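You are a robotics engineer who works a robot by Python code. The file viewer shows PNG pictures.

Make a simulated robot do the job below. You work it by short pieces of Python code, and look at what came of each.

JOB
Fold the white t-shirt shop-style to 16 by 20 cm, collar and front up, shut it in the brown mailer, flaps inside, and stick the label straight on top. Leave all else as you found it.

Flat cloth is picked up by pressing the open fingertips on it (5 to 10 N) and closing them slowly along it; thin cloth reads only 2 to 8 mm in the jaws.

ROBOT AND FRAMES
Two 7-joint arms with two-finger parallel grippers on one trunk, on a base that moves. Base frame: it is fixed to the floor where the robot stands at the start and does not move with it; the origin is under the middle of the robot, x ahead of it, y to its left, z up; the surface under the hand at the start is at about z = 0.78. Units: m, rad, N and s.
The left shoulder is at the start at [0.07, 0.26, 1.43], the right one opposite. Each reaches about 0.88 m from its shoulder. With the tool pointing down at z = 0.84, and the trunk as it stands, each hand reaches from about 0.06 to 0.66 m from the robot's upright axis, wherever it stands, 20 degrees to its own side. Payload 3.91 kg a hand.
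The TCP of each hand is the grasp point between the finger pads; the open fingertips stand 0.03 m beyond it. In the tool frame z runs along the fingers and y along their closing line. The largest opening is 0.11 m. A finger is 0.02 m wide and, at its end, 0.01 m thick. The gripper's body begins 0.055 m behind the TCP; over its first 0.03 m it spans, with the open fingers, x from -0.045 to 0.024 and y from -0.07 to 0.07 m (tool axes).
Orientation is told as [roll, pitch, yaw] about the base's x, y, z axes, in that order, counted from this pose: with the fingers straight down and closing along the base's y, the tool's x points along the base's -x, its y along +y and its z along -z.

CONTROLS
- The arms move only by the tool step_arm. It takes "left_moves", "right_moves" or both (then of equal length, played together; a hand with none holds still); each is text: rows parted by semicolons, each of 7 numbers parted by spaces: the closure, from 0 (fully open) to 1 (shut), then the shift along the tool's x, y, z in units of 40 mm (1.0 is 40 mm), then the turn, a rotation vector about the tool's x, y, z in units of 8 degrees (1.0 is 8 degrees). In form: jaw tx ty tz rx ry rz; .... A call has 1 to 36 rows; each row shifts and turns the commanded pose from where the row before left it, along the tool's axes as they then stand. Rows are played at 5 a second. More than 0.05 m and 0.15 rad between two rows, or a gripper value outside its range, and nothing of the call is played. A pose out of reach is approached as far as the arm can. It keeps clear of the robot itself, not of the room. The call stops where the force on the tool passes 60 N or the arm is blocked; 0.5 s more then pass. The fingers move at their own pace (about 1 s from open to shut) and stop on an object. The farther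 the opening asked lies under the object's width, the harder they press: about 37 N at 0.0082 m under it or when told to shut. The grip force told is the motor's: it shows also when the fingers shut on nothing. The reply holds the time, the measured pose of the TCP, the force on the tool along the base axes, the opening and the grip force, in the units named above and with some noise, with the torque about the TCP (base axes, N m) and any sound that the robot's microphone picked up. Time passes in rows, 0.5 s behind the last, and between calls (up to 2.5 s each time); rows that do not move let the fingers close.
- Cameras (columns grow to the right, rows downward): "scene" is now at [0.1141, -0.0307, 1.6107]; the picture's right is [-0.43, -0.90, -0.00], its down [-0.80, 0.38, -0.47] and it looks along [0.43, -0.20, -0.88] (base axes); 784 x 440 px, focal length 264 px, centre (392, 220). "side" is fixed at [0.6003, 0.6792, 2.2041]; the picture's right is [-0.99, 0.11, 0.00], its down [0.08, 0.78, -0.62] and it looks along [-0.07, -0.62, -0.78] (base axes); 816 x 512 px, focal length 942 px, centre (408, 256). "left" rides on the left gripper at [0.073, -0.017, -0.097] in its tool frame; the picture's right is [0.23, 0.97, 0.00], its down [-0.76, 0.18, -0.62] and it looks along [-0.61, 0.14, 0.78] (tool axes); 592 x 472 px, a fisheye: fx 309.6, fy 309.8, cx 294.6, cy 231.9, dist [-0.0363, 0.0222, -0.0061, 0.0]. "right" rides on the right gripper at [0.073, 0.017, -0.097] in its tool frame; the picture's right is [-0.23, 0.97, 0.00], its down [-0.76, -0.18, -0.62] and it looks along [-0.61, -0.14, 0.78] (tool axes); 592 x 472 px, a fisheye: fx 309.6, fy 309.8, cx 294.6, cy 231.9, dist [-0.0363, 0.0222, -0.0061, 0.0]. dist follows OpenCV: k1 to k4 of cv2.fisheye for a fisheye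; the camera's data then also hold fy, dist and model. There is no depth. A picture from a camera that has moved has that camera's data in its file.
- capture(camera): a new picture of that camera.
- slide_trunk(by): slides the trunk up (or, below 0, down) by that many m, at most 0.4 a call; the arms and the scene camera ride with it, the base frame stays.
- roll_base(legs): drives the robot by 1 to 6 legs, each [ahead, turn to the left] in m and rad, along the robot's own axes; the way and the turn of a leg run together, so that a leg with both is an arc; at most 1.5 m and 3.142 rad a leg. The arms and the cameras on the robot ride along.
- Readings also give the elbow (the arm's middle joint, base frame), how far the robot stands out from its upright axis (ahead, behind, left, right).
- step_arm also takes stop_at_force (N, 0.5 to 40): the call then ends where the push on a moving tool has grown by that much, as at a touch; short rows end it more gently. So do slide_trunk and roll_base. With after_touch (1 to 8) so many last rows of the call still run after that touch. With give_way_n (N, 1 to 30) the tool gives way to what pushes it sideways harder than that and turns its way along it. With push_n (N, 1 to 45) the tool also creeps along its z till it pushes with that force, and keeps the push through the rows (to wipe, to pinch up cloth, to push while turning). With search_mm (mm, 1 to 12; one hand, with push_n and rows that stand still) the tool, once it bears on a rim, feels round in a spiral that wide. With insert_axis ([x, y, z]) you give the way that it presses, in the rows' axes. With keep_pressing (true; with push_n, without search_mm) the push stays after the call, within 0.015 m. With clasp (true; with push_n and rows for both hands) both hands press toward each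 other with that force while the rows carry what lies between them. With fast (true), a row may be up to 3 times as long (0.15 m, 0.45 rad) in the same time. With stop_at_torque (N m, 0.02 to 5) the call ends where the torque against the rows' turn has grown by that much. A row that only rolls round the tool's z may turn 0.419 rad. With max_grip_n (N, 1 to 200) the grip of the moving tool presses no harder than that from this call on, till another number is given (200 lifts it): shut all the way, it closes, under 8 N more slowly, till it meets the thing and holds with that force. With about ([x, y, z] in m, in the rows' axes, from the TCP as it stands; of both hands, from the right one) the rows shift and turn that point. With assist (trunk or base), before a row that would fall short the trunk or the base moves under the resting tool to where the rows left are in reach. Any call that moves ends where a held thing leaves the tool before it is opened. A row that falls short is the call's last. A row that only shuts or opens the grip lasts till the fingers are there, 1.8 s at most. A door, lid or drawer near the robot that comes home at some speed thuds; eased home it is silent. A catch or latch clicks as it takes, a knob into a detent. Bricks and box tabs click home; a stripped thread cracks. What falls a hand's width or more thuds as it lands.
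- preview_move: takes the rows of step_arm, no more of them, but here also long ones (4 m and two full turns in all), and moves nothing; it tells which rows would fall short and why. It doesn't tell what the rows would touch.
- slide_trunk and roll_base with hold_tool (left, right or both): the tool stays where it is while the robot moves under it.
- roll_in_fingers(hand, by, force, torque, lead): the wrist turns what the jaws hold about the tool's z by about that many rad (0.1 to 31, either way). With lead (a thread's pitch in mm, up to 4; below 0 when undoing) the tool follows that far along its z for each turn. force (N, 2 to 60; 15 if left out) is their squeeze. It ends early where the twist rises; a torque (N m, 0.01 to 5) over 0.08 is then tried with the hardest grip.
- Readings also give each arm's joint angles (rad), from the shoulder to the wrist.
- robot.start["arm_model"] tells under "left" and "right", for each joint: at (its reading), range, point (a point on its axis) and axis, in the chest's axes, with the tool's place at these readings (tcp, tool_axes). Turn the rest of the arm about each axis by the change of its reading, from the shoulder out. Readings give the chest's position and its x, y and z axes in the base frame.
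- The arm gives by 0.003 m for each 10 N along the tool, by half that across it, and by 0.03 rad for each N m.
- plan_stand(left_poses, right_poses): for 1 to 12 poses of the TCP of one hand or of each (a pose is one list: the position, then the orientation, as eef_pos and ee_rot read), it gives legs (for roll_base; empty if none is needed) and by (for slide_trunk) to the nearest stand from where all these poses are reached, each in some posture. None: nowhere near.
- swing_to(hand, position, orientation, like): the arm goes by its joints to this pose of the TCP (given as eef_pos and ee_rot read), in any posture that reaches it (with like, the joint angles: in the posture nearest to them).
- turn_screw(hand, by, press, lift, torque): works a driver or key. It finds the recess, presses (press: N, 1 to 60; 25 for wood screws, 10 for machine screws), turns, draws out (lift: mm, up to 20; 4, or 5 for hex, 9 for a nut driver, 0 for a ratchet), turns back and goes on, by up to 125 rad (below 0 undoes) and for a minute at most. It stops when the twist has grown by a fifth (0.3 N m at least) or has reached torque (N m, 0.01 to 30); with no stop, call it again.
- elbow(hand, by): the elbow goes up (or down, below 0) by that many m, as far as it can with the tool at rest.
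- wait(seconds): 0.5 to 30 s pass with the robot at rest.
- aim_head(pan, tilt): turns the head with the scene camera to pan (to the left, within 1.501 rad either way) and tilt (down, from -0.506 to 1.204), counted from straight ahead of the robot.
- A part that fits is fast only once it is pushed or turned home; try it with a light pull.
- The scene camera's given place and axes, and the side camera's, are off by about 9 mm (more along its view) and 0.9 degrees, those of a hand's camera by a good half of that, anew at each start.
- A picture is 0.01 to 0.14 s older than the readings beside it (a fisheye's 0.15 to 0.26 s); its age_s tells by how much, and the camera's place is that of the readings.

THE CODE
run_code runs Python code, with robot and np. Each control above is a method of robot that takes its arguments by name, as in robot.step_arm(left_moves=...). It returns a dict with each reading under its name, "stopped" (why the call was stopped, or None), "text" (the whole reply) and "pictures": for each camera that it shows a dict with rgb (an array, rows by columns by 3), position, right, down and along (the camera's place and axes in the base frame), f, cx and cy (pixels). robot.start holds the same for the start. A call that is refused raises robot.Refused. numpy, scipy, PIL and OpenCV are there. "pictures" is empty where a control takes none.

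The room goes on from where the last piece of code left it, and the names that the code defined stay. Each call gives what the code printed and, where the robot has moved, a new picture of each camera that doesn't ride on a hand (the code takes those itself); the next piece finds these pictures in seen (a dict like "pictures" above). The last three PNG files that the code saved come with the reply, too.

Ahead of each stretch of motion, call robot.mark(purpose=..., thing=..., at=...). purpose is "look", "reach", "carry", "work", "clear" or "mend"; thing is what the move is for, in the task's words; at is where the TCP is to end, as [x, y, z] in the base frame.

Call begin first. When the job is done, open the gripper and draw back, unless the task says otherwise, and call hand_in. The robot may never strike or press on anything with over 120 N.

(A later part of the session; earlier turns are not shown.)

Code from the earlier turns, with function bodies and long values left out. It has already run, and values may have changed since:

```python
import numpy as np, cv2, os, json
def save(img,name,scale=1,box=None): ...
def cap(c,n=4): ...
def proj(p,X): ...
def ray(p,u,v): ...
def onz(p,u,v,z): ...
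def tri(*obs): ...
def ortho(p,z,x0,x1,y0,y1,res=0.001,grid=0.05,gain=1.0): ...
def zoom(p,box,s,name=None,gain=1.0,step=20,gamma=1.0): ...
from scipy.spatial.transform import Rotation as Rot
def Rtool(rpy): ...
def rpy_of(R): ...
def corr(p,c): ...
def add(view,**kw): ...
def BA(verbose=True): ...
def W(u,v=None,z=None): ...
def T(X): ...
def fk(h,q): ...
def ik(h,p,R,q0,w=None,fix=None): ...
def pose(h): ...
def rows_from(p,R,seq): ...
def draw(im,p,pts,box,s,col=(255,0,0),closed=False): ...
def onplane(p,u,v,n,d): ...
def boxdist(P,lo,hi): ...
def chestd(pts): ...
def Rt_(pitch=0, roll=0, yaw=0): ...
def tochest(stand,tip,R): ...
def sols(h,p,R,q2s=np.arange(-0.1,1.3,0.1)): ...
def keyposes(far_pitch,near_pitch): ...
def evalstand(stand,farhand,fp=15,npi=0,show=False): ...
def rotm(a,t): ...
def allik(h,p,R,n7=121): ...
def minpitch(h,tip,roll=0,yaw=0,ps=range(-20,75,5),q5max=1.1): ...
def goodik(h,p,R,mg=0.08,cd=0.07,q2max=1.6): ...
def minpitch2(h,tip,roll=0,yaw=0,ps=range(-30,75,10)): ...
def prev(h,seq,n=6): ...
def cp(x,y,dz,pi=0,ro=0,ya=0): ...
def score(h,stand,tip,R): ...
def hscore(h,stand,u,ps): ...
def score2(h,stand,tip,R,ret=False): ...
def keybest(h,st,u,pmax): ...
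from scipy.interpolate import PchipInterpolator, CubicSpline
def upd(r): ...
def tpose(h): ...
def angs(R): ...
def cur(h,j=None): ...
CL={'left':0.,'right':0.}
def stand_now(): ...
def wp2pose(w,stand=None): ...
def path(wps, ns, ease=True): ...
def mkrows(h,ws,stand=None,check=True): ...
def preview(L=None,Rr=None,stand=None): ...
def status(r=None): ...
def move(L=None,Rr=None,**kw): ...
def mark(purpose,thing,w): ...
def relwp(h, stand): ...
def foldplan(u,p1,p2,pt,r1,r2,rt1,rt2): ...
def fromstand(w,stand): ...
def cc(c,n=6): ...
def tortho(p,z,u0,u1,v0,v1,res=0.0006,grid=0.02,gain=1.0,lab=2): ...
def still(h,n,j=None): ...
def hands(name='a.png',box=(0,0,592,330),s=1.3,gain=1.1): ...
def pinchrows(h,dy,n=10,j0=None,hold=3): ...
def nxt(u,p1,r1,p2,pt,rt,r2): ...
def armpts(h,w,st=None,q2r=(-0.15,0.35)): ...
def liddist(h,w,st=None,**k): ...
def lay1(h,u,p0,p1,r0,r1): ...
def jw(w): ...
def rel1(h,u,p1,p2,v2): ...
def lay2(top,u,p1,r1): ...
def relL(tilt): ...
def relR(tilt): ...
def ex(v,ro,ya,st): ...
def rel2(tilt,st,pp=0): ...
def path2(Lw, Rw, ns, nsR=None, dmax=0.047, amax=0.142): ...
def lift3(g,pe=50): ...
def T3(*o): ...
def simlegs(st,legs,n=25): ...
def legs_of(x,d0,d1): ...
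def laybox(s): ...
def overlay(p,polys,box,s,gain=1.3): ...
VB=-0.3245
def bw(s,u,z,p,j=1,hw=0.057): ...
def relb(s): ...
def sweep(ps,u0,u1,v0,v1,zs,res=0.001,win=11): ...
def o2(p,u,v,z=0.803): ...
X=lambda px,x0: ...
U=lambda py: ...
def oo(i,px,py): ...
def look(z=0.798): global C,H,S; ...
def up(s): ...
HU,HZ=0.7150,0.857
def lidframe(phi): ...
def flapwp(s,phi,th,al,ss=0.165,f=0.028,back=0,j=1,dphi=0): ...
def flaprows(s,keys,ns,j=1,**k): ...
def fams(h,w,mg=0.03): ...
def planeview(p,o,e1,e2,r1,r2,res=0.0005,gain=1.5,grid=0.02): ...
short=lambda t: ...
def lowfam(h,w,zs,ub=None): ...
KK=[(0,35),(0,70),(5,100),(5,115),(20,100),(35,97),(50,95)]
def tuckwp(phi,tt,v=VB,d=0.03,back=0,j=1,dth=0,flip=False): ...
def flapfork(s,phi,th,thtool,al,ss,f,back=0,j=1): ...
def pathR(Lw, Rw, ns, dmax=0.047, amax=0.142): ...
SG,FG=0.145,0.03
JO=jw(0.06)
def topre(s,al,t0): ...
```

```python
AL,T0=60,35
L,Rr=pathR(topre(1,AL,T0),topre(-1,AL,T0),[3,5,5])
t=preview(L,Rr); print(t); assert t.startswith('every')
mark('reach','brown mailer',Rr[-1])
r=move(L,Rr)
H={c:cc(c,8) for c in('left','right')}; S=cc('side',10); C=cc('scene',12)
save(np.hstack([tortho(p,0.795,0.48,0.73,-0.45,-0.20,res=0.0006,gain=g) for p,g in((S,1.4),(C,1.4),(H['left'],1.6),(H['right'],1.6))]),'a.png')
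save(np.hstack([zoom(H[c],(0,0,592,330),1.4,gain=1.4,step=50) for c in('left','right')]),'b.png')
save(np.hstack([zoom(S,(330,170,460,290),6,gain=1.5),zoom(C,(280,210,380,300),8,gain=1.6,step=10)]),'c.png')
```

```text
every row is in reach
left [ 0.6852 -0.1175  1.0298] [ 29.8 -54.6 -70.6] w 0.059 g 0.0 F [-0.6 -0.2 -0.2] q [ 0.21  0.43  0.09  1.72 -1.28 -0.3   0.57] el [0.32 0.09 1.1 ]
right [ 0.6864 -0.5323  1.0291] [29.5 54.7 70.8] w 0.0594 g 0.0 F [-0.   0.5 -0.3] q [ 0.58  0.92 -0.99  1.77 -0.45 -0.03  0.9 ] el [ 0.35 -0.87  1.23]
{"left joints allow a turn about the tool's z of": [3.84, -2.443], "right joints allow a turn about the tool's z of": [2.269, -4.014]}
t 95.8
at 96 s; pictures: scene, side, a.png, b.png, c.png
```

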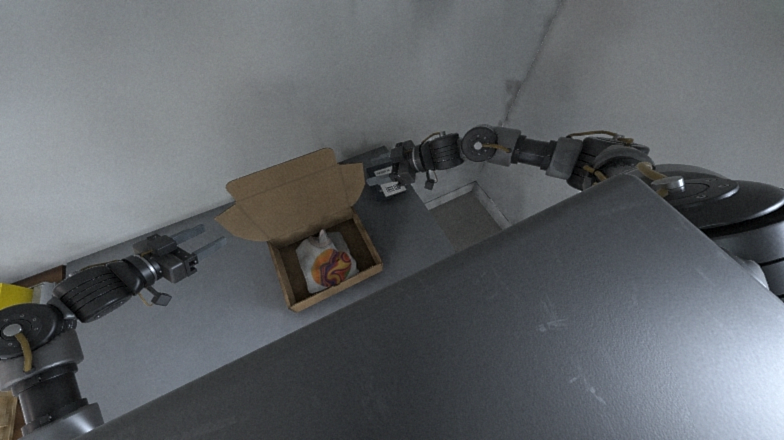

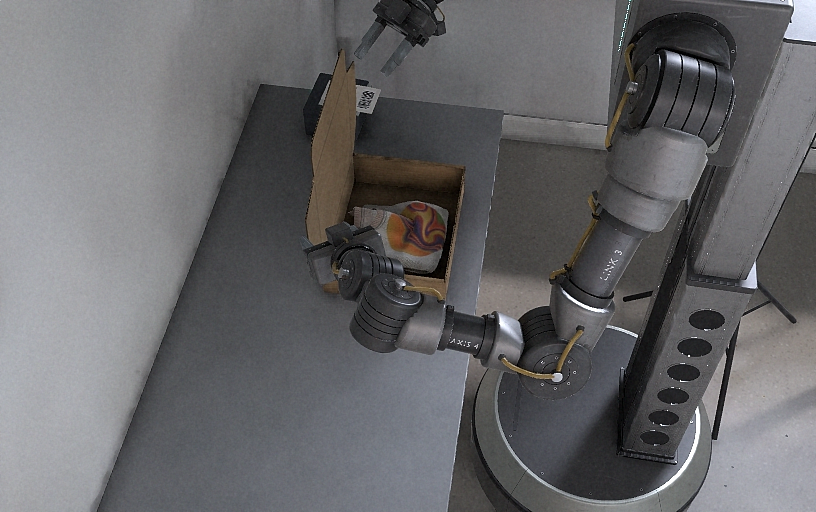

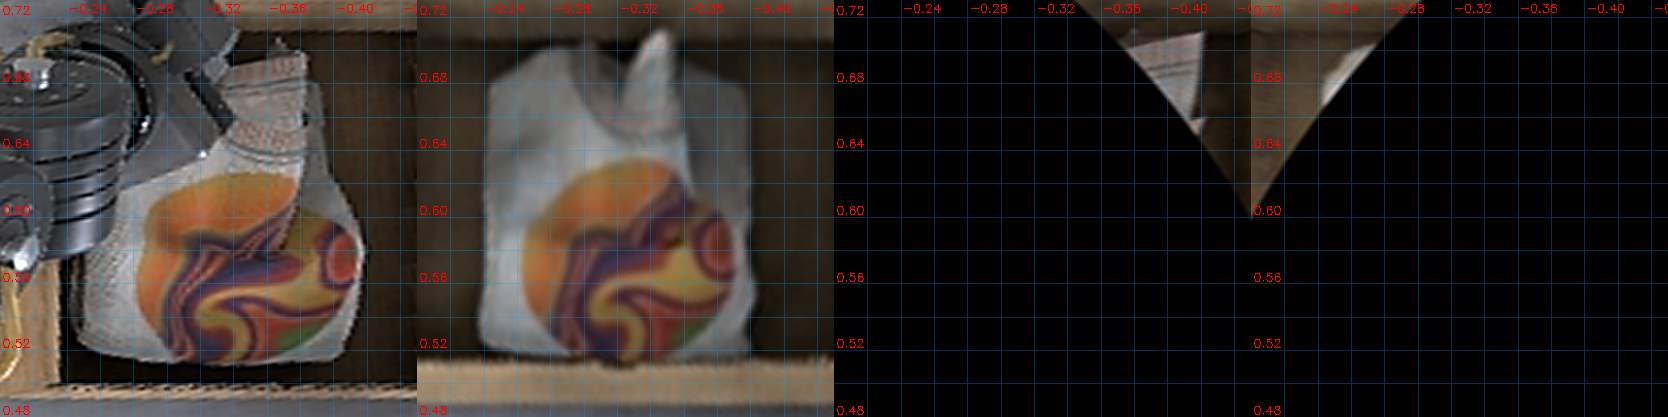

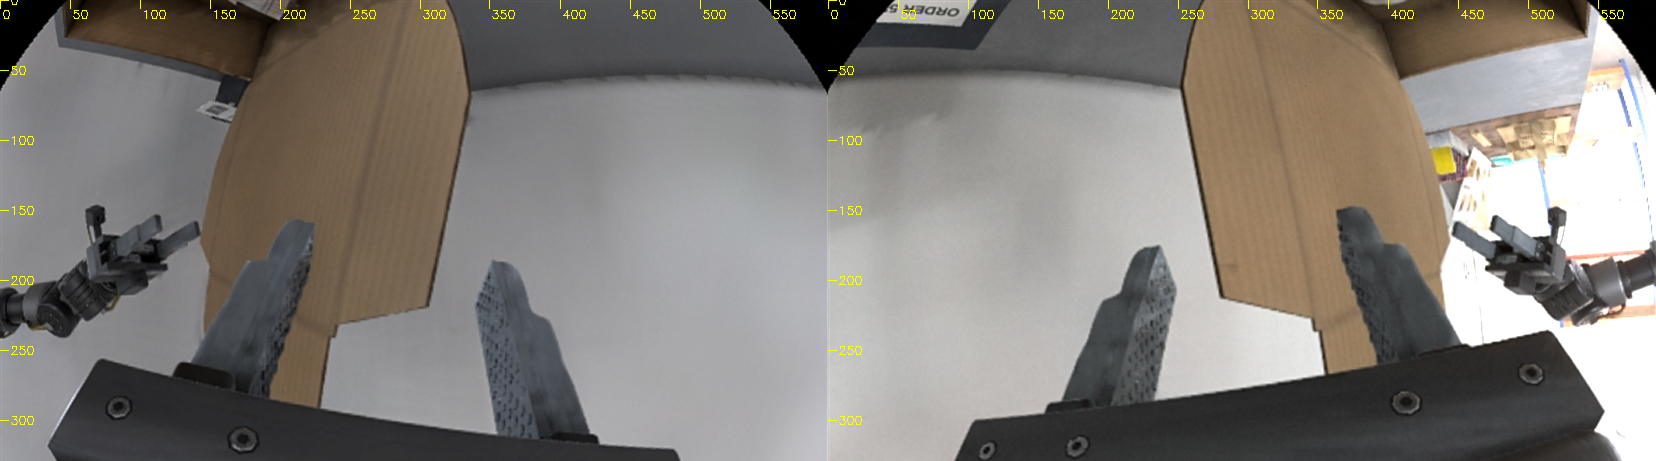

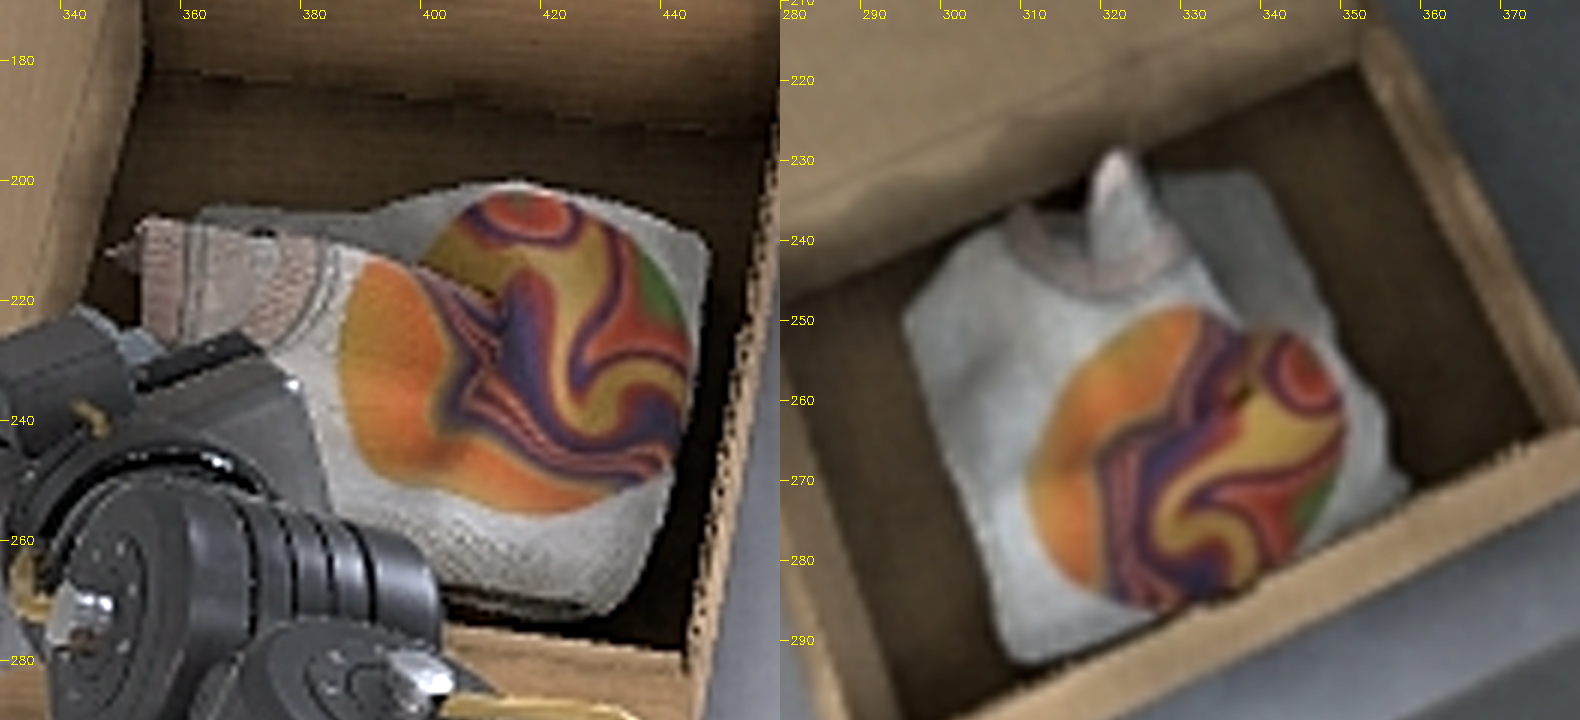

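```python
print(cur('left'),cur('right'))
look(0.81)
```

```text
[  0.68524733  -0.11745667   1.02981707  29.82529837 -54.58287728
 -70.6224565    0.45454545] [ 0.68641013 -0.53231144  1.02911703 29.51132524 54.70966574 70.84541851
  0.45454545]
at 96 s; pictures: a.png, b.png
```

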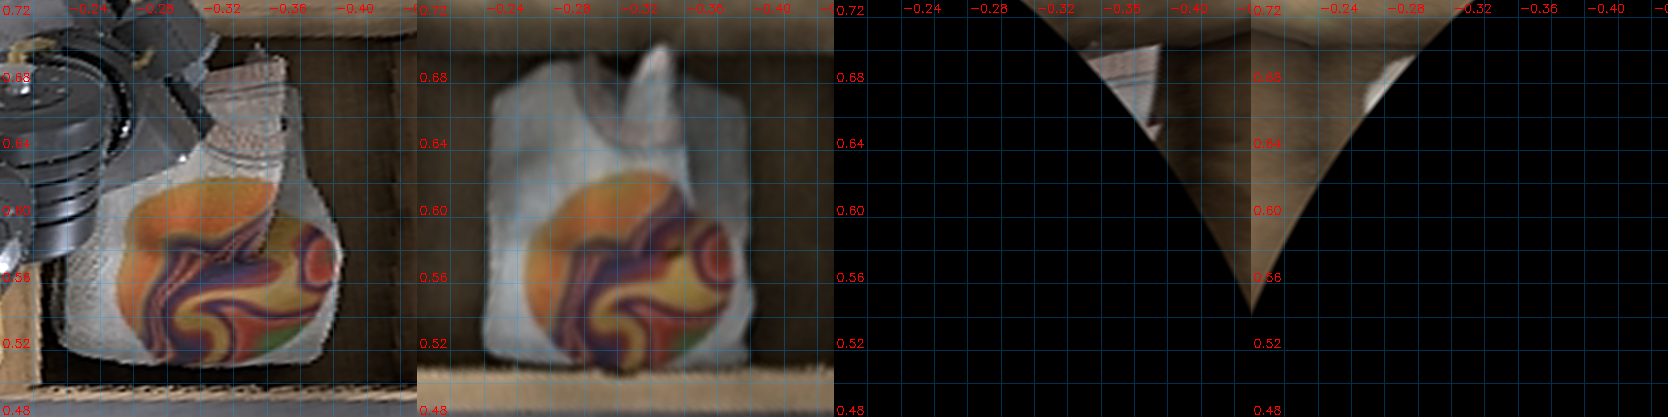

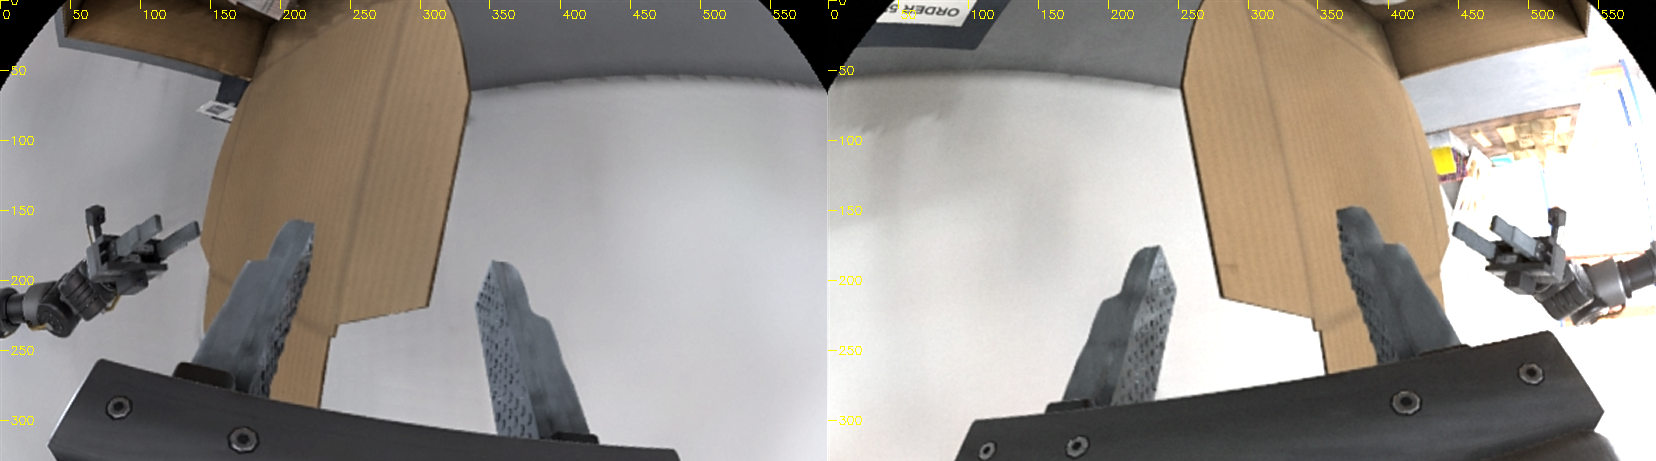

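```python
S=cc('side',12); C=cc('scene',12)
for p,n in((S,'S'),(C,'C')):
    print(n,[np.round(proj(p,W(*x)),1) for x in ((0.70,-0.24,0.8),(0.70,-0.40,0.8),(0.51,-0.24,0.8),(0.51,-0.40,0.8))])
def box_(p,m=15):
    uv=np.array([proj(p,W(u,v,z)) for u in(0.5,0.72) for v in(-0.22,-0.42) for z in(0.79,0.86)])
    return tuple(int(x) for x in np.r_[uv.min(0)-m,uv.max(0)+m])
bS=box_(S); bC=box_(C); print(bS,bC)
zoom(S,bS,6,'a.png',gain=1.5,step=10); zoom(C,bC,7,'b.png',gain=1.6,step=10)
```

```text
S [array([338. , 261.5]), array([354.6, 198.1]), array([438.9, 274.6]), array([450.4, 209.8])]
C [array([291.7, 244.3]), array([337.2, 224.8]), array([311. , 296.6]), array([360. , 272.8])]
(307, 153, 473, 302) (262, 194, 382, 318)
at 96 s; pictures: a.png, b.png
```

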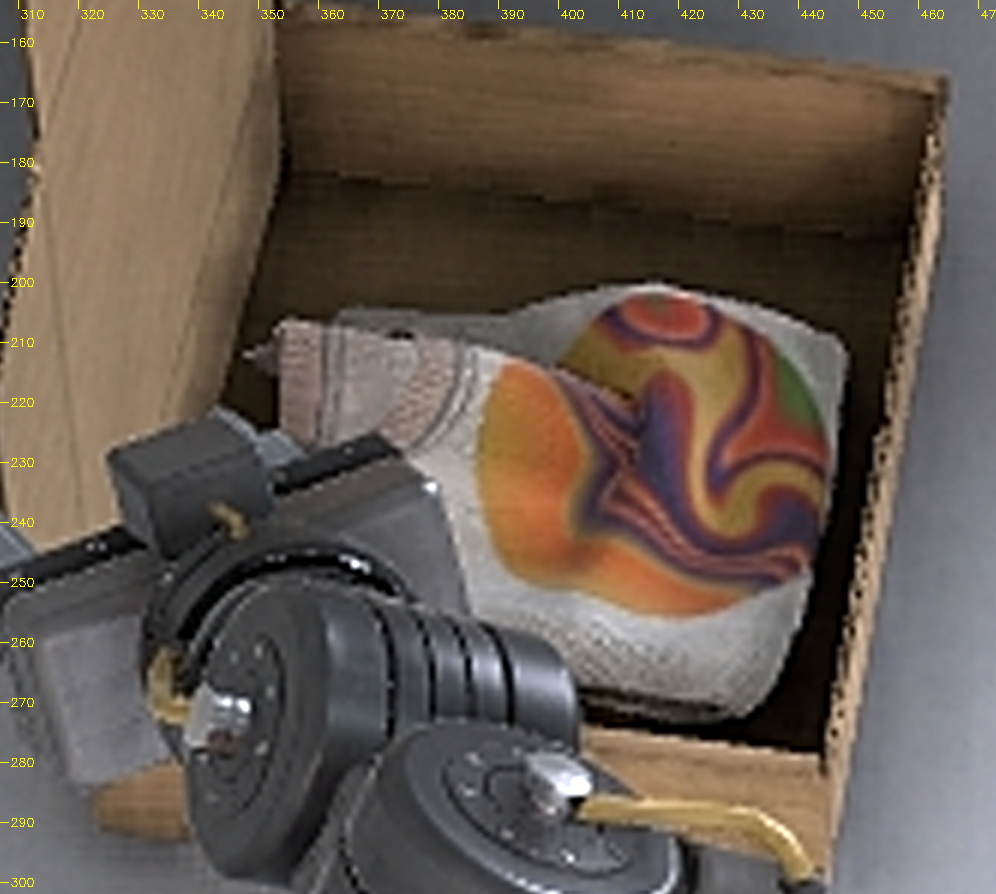

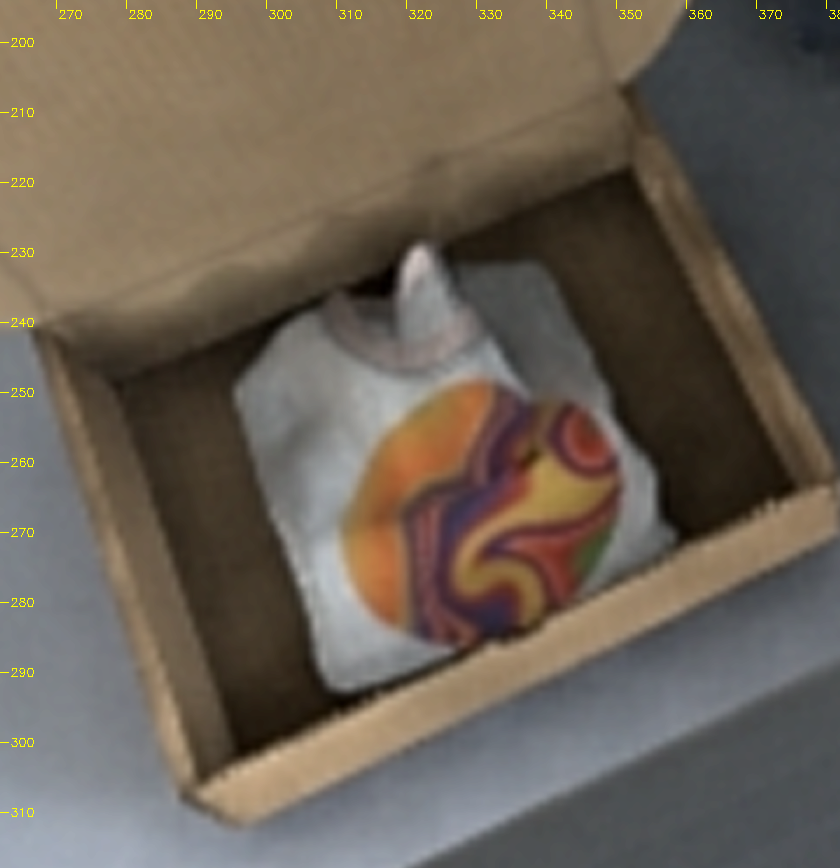

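```python
for a,b in (((353.5,206.5),(322,229)),((391,213),(331,248.5)),((384,210),(330,243)),((416,205),(345.5,256)),((436,218),(346,272)),((430,240),(330,277)),((397,244),(314,269)),((362,205),(339,232)),((448,211),(358,271)),((432,272),(308,292))):
    print(a,b,T3((S,*a),(C,*b)))
```

```text
(353.5, 206.5) (322, 229) (array([ 0.69 , -0.349,  0.834]), array([0.0008, 0.0008]))
(391, 213) (331, 248.5) (array([ 0.617, -0.35 ,  0.826]), array([0.0015, 0.0015]))
(384, 210) (330, 243) (array([ 0.633, -0.354,  0.83 ]), array([0.0003, 0.0003]))
(416, 205) (345.5, 256) (array([ 0.574, -0.381,  0.823]), array([0.0011, 0.0011]))
(436, 218) (346, 272) (array([ 0.531, -0.363,  0.812]), array([0.0027, 0.0027]))
(430, 240) (330, 277) (array([ 0.537, -0.312,  0.808]), array([0., 0.]))
(397, 244) (314, 269) (array([ 0.588, -0.28 ,  0.818]), array([0.0081, 0.0081]))
(362, 205) (339, 232) (array([ 0.683, -0.397,  0.784]), array([0.0027, 0.0027]))
(448, 211) (358, 271) (array([ 0.516, -0.396,  0.801]), array([0.002, 0.002]))
(432, 272) (308, 292) (array([ 0.523, -0.238,  0.809]), array([0.0007, 0.0007]))
at 96 s; pictures: none, as the robot has not moved
```

```python
JS=jw(0.074)
Rw=[cur('right'),[0.635,-0.50,1.005,27,42,52,JS],[0.625,-0.37,0.91,20,10,12,JS],[0.647,-0.326,0.835,18,0,0,JS]]
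L,Rr=pathR(None,Rw,[3,5,4]); print(len(Rr)); print(short(preview(None,Rr)))
Rr2=np.r_[Rr,[[0.657,-0.326,0.805,18,0,0,JS],[0.662,-0.326,0.79,18,0,0,JS]]]
print(short(preview(None,Rr2)))
print(np.round(Rr,3))
save(np.hstack([tortho(C,z,0.56,0.73,-0.43,-0.22,res=0.0004,gain=1.7) for z in(0.795,0.83)]),'a.png')
```

```text
13
every row is in reach
every row is in reach
[[ 0.675 -0.528  1.026 29.196 52.595 67.728  0.424]
 [ 0.652 -0.516  1.017 28.28  47.843 60.683  0.366]
 [ 0.636 -0.502  1.007 27.135 42.735 53.084  0.328]
 [ 0.632 -0.485  0.994 26.42  37.549 45.88   0.327]
 [ 0.63  -0.461  0.979 25.554 31.31  37.914  0.327]
 [ 0.628 -0.436  0.963 24.303 25.05  30.196  0.327]
 [ 0.626 -0.41   0.945 22.641 18.908 22.739  0.327]
 [ 0.625 -0.385  0.925 20.845 13.224 15.88   0.327]
 [ 0.625 -0.367  0.906 19.884  9.282 11.137  0.327]
 [ 0.629 -0.352  0.884 19.314  5.958  7.149  0.327]
 [ 0.637 -0.339  0.861 18.71   2.97   3.565  0.327]
 [ 0.644 -0.33   0.842 18.207  0.823  0.989  0.327]
 [ 0.647 -0.326  0.835 18.     0.     0.     0.327]]
at 96 s; pictures: scene, side, a.png
```

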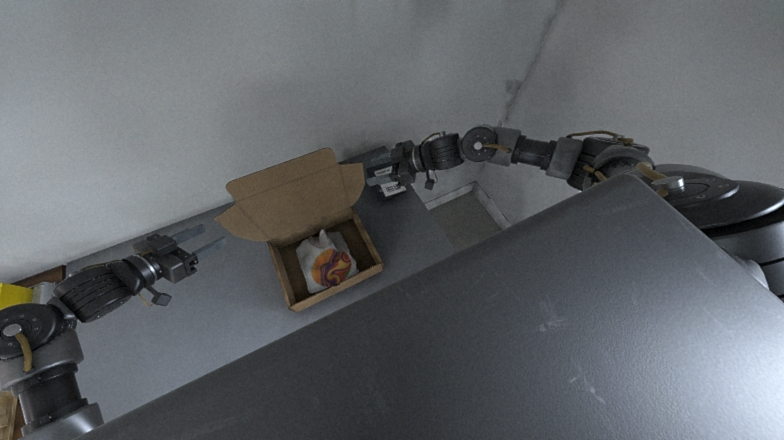

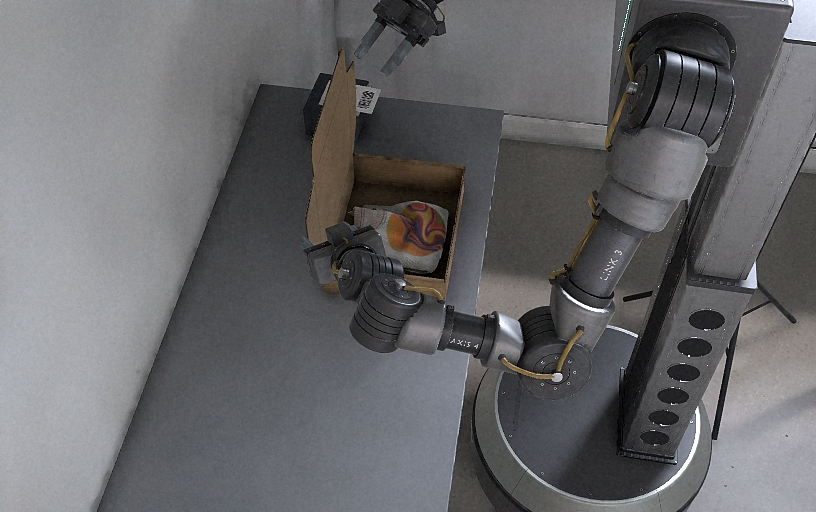

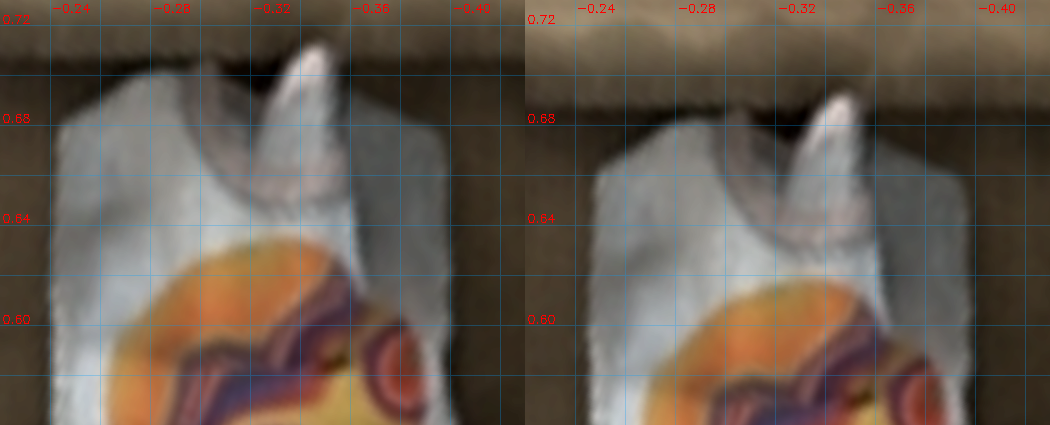

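```python
Rw=[cur('right'),[0.635,-0.50,1.005,27,42,52,JS],[0.625,-0.37,0.91,20,10,12,JS],[0.650,-0.327,0.828,18,0,0,JS]]
L,Rr=pathR(None,Rw,[3,5,4])
mark('mend','white t-shirt',Rw[-1]); r=move(None,Rr)
H={'right':cc('right',6)}; S=cc('side',6); C=cc('scene',6)
save(zoom(H['right'],(60,0,560,330),2.4,gain=1.5,step=50),'a.png')
save(np.hstack([tortho(p,0.80,0.50,0.73,-0.45,-0.20,res=0.0005,gain=1.6) for p in(H['right'],C,S)]),'b.png')
```

```text
left [ 0.6854 -0.1173  1.0294] [ 29.8 -54.5 -70.6] w 0.059 g 0.0 F [-0.3  0.1 -0.1] q [ 0.21  0.43  0.09  1.72 -1.28 -0.3   0.57] el [0.32 0.09 1.1 ]
right [ 0.6505 -0.3262  0.8296] [18.   0.2 -0.2] w 0.0743 g 0.1 F [0.2 0.1 0. ] q [ 0.73  0.01 -1.29  1.09 -0.86 -1.02  2.04] el [ 0.46 -0.57  1.15]
{"right joints allow a turn about the tool's z of": [2.443, -6.109]}
t 98.9
at 99 s; pictures: scene, side, a.png, b.png
```

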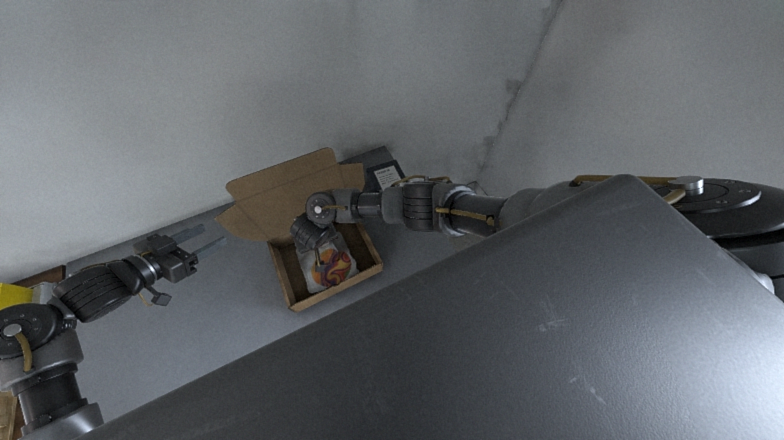

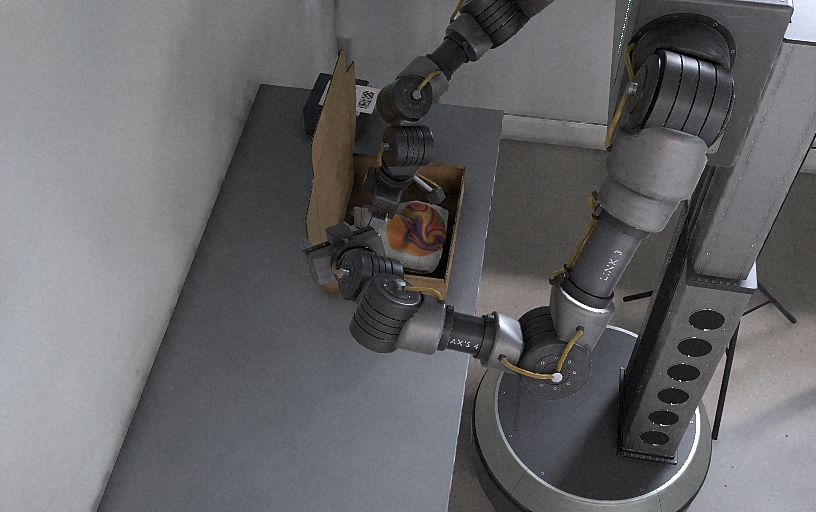

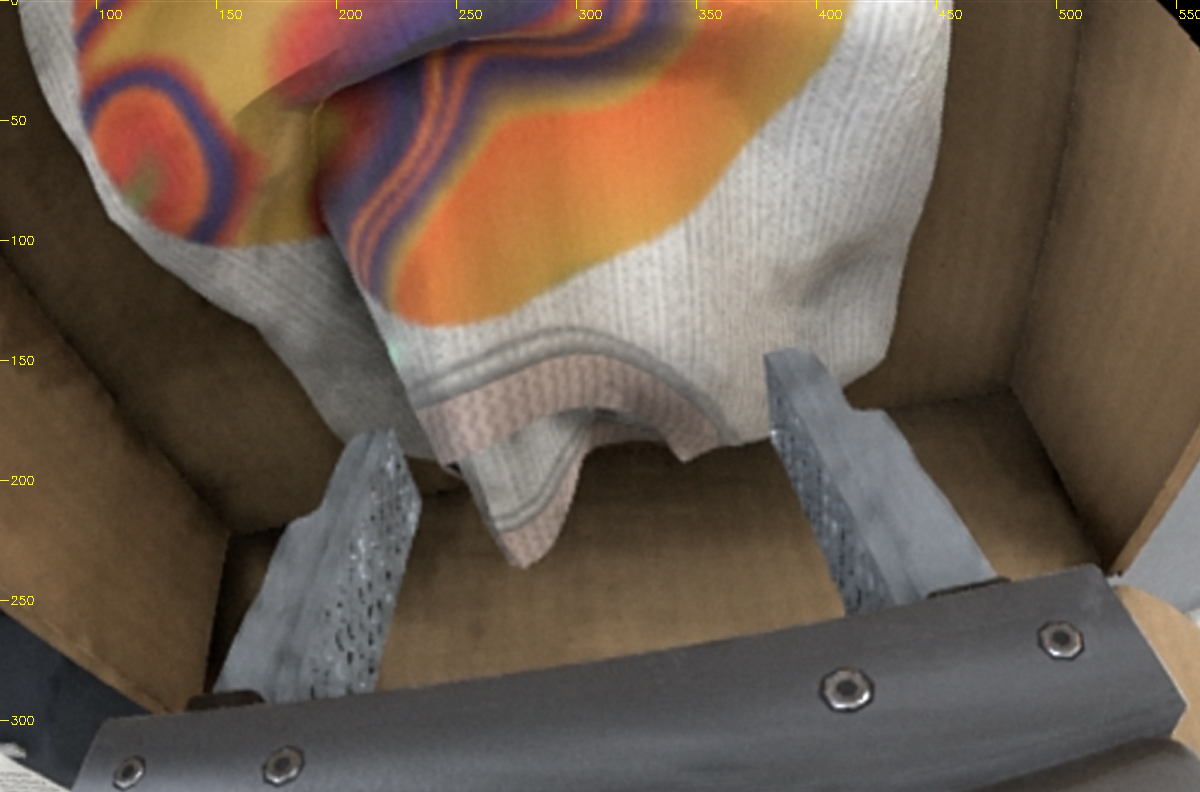

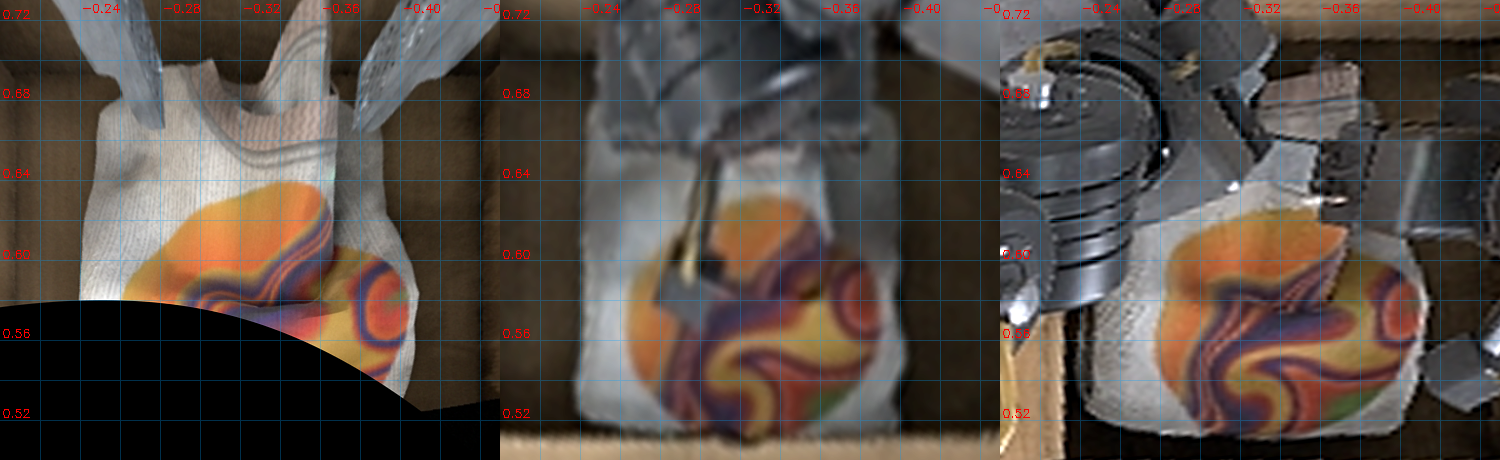

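```python
h=H['right']
for n,a,b in(('Lsh',(429,148),(295.5,250)),('Lcollar',(346,191),(310,236)),('peak',(279,235),(322,229)),('printtop',(245,135),(331,248.5)),('frontcollar',(297,148),(320,247)),('redspot',(122,62),(345.5,256)),('dent',(405,112),(302,257))):
    print(n,T3((h,*a),(C,*b)))
print(T3((h,122,62),(S,416,205)), T3((h,279,235),(S,353.5,206.5)))
```

```text
Lsh (array([ 0.68 , -0.245,  0.792]), array([0.0012, 0.0012]))
Lcollar (array([ 0.703, -0.304,  0.798]), array([0.0007, 0.0007]))
peak (array([ 0.69 , -0.349,  0.831]), array([0.0002, 0.0002]))
printtop (array([ 0.621, -0.348,  0.82 ]), array([0.0028, 0.0028]))
frontcollar (array([ 0.635, -0.323,  0.825]), array([0.0027, 0.0027]))
redspot (array([ 0.571, -0.38 ,  0.822]), array([0.0021, 0.0021]))
dent (array([ 0.654, -0.257,  0.781]), array([0.0041, 0.0041]))
(array([ 0.573, -0.384,  0.818]), array([0.0033, 0.0033])) (array([ 0.691, -0.35 ,  0.832]), array([0.0012, 0.0012]))
at 99 s; pictures: none, as the robot has not moved
```

```python
w0=cur('right'); w1=[0.659,-0.327,0.803,18,0,0,JS]; w2=[0.661,-0.327,0.785,18,0,0,JS]
rows=np.array([np.array(w0)*0.5+np.array(w1)*0.5,w1]+[np.array(w1)+(np.array(w2)-np.array(w1))*k/7 for k in range(1,8)])
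mark('mend','white t-shirt',w2); r=move(None,rows,stop_at_force=2.5); print(r['stopped'])
h=cc('right',4); save(zoom(h,(60,0,560,330),2.4,gain=1.5,step=50),'a.png'); print(r['text'][:1500])
```

```text
STOPPED: stopped in row 7 (right hand): the force on the tool changed by as much as was asked; the commanded pose now lies on the row's line, as far along as the tool got
left [ 0.6854 -0.1173  1.0293] [ 29.8 -54.5 -70.6] w 0.059 g 0.1 F [-0.6  0.2 -0.2] q [ 0.21  0.43  0.09  1.72 -1.28 -0.3   0.57] el [0.32 0.09 1.1 ]
right [ 0.6603 -0.3269  0.795 ] [18.   0.3 -0.2] w 0.0743 g 0.1 F [-0.3 -0.2  1.5] q [ 0.74 -0.03 -1.39  0.92 -0.7  -0.89  1.94] el [ 0.46 -0.55  1.16]
{"right joints allow a turn about the tool's z of": [2.269, -5.934], 'stopped in row 7 (right hand)': "the force on the tool changed by as much as was asked; the commanded pose now lies on the row's line, as far along as the tool got"}
t 101.5
stopped in row 7 (right hand): the force on the tool changed by as much as was asked; the commanded pose now lies on the row's line, as far along as the tool got
time_s: 101.5
left_eef_pos: [0.6209, -0.2707, 1.0444]
left_ee_rot: [0.003, -1.042, -1.23]
left_wrist_force: [-0.5, 0.3, -0.2]
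left_torque: [-0.03, -0.04, 0.05]
left_gripper_width: 0.059
left_grip_force: 0.1
left_joint angles: [0.206, 0.431, 0.089, 1.723, -1.279, -0.3, 0.569]
left_elbow: [0.331, 0.005, 1.101]
right_eef_pos: [0.5408, -0.4882, 0.8235]
right_ee_rot: [0.007, -0.314, -0.274]
right_wrist_force: [-0.3, -0.1, 1.5]
right_torque: [0.0, 0.03, 0.0]
right_gripper_width: 0.0743
right_grip_force: 0.1
right_joint angles: [0.74, -0.028, -1.389, 0.92, -0.7, -0.894, 1.944]
right_elbow: [0.3021, -0.654, 1.155]
right joints allow a turn about the tool's z of: [2.269, -5.934]
trunk travel left (down, up): [-0.94, 0.0]
robot x, y, heading: [0.0503, -0.3494, -0.286]
stands out: [0.58, 0.28, 0.5, 0.32]
chest position: [0.0488, -0.3506, 1.4301]
chest axes: [[0.9591, -0.2832, -0.0002], [0.2832, 0.9591, -0.0001], [0.0002, 0.0001, 1.0]]
head pan, tilt: [-0.443, 1.077]
stopped in row 7 (right hand): the force on the tool changed by as much as was asked; the commanded pose now lies on the row's line, as far along as the tool got
at 102 s; pictures: scene, side, a.png
```

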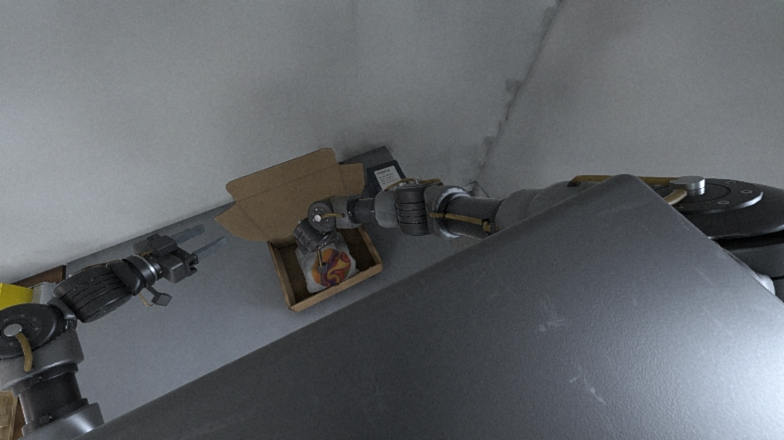

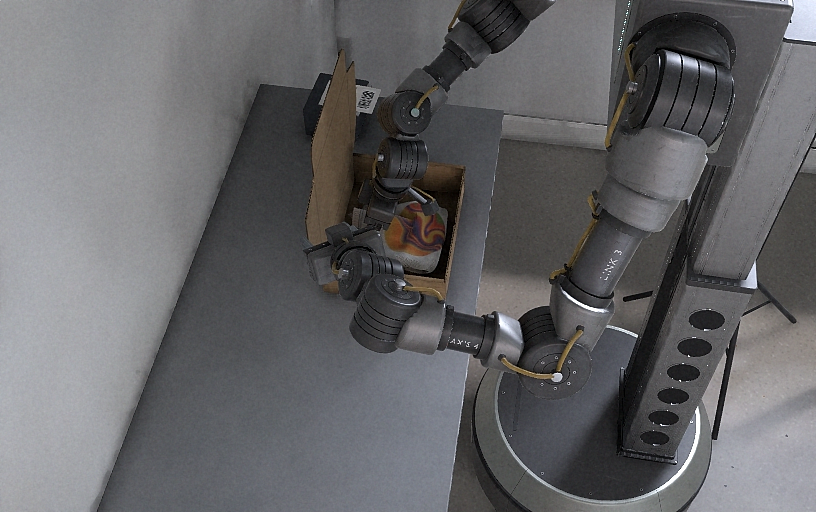

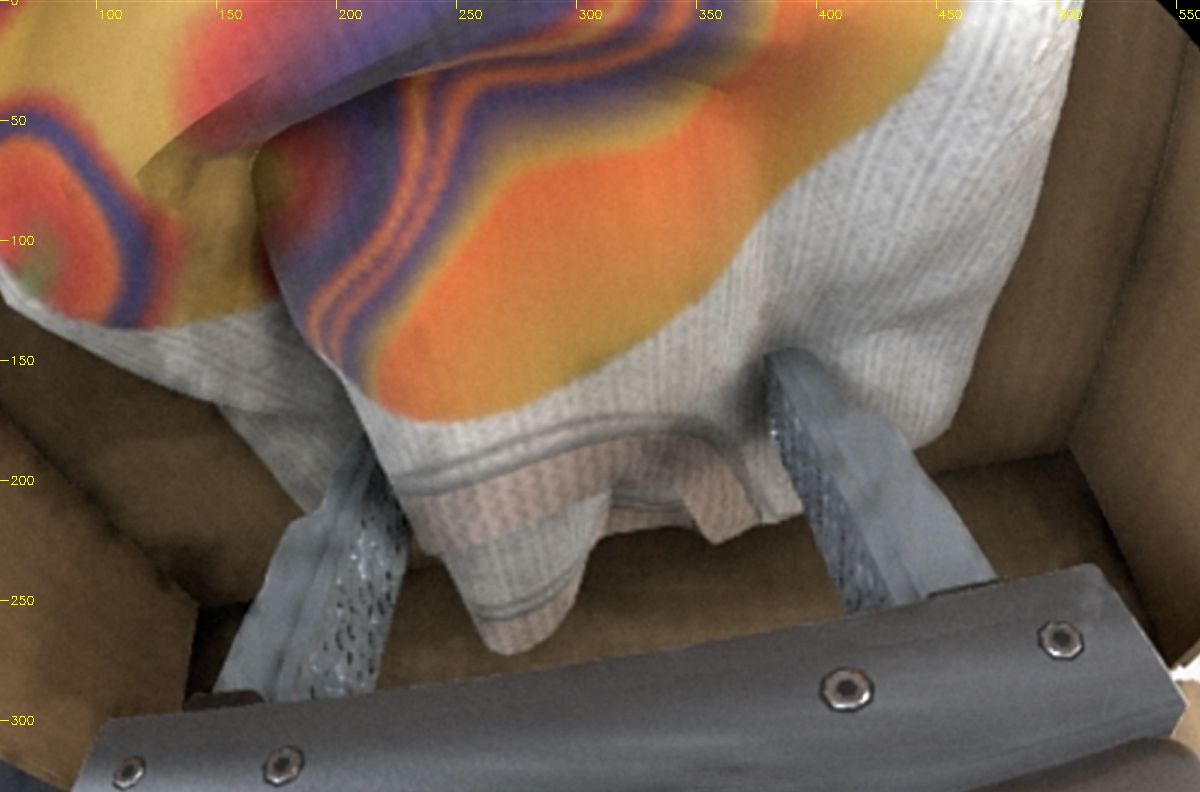

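```python
js=np.linspace(JS,jw(0.094),6)[1:]
rows='; '.join('%.4f 0 0 %.4f 0 0 0'%(j,0.015 if i==0 else 0) for i,j in enumerate(js))
r=upd(robot.step_arm(right_moves=rows)); CL['right']=js[-1]; status(r)
h=cc('right',4); C=cc('scene',8); S=cc('side',4)
save(zoom(h,(60,0,560,330),2.4,gain=1.5,step=50),'a.png')
save(np.hstack([tortho(p,0.795,0.50,0.73,-0.45,-0.20,res=0.0005,gain=1.7) for p in(h,C,S)]),'b.png')
```

```text
left [ 0.6853 -0.1172  1.0295] [ 29.8 -54.6 -70.6] w 0.059 g 0.1 F [-0.6  0.   0. ] q [ 0.21  0.43  0.09  1.72 -1.28 -0.3   0.57] el [0.32 0.09 1.1 ]
right [ 0.66   -0.3271  0.7949] [17.8  0.2 -0.1] w 0.094 g 0.0 F [-0.1 -0.3  1.3] q [ 0.74 -0.03 -1.39  0.92 -0.7  -0.89  1.94] el [ 0.46 -0.55  1.16]
{'left_mean force': [-0.54, 0.2, -0.08], 'right_mean force': [-0.16, -0.42, 1.75], "right joints allow a turn about the tool's z of": [2.269, -5.934]}
t 102.7
at 103 s; pictures: scene, side, a.png, b.png
```

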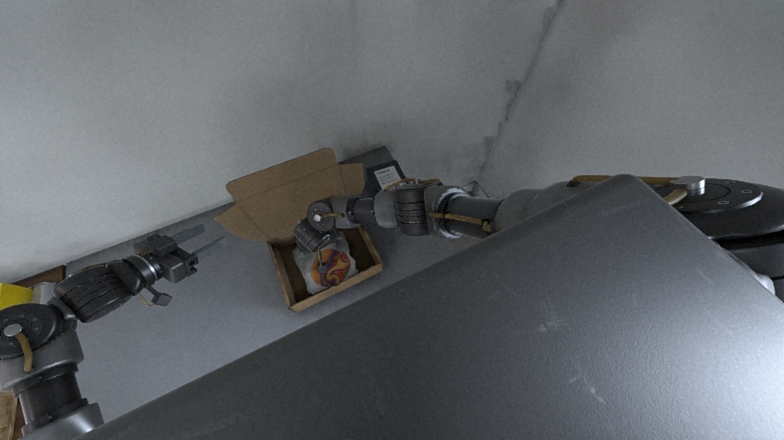

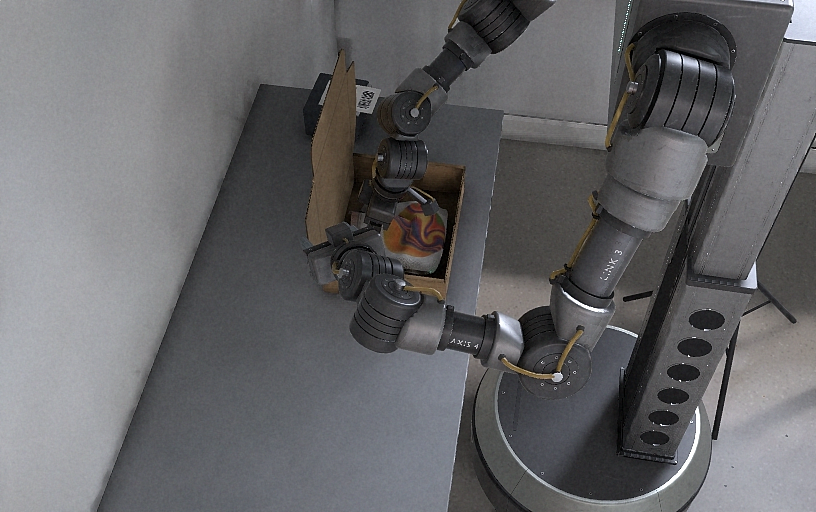

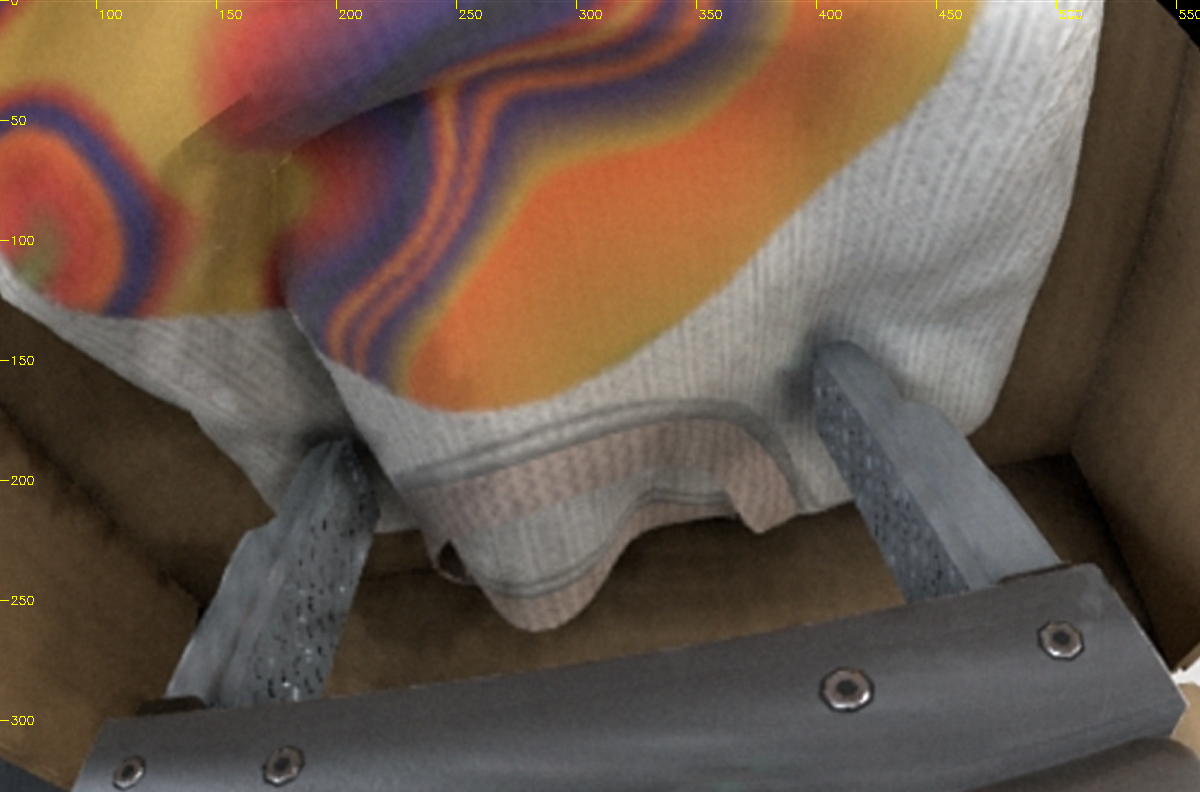

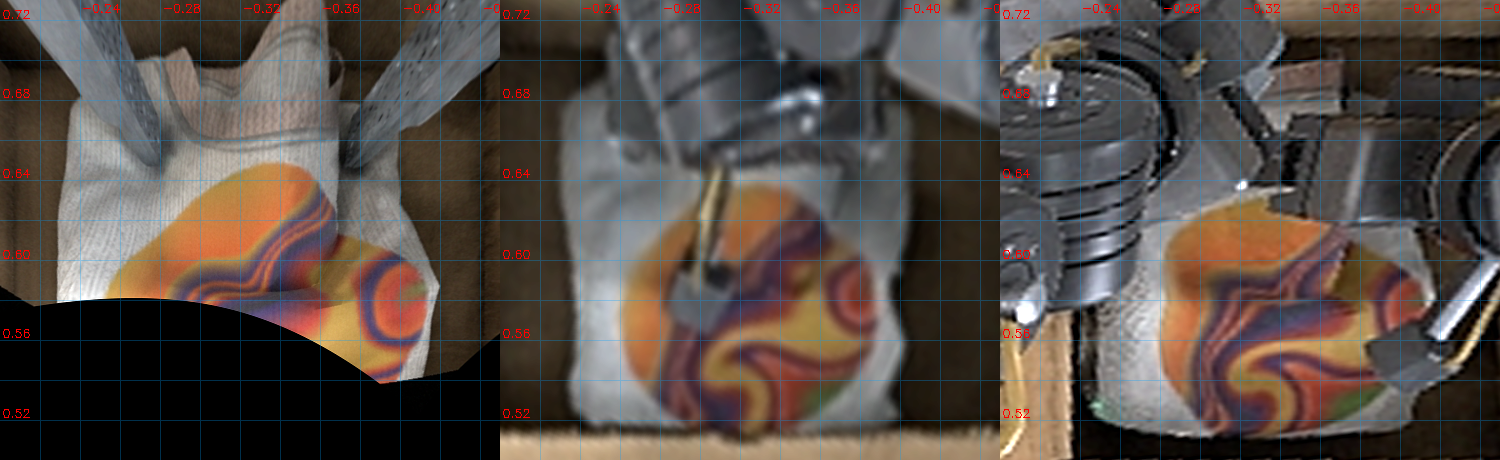

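```python
S=cc('side',12); C=cc('scene',12)
zoom(S,(335,185,455,285),8,'a.png',gain=1.7,step=10); zoom(C,(280,215,375,305),9,'b.png',gain=1.8,step=10)
save(zoom(h,(0,0,592,330),2.4,gain=1.6,step=50),'c.png')
```

```text
at 103 s; pictures: a.png, b.png, c.png
```

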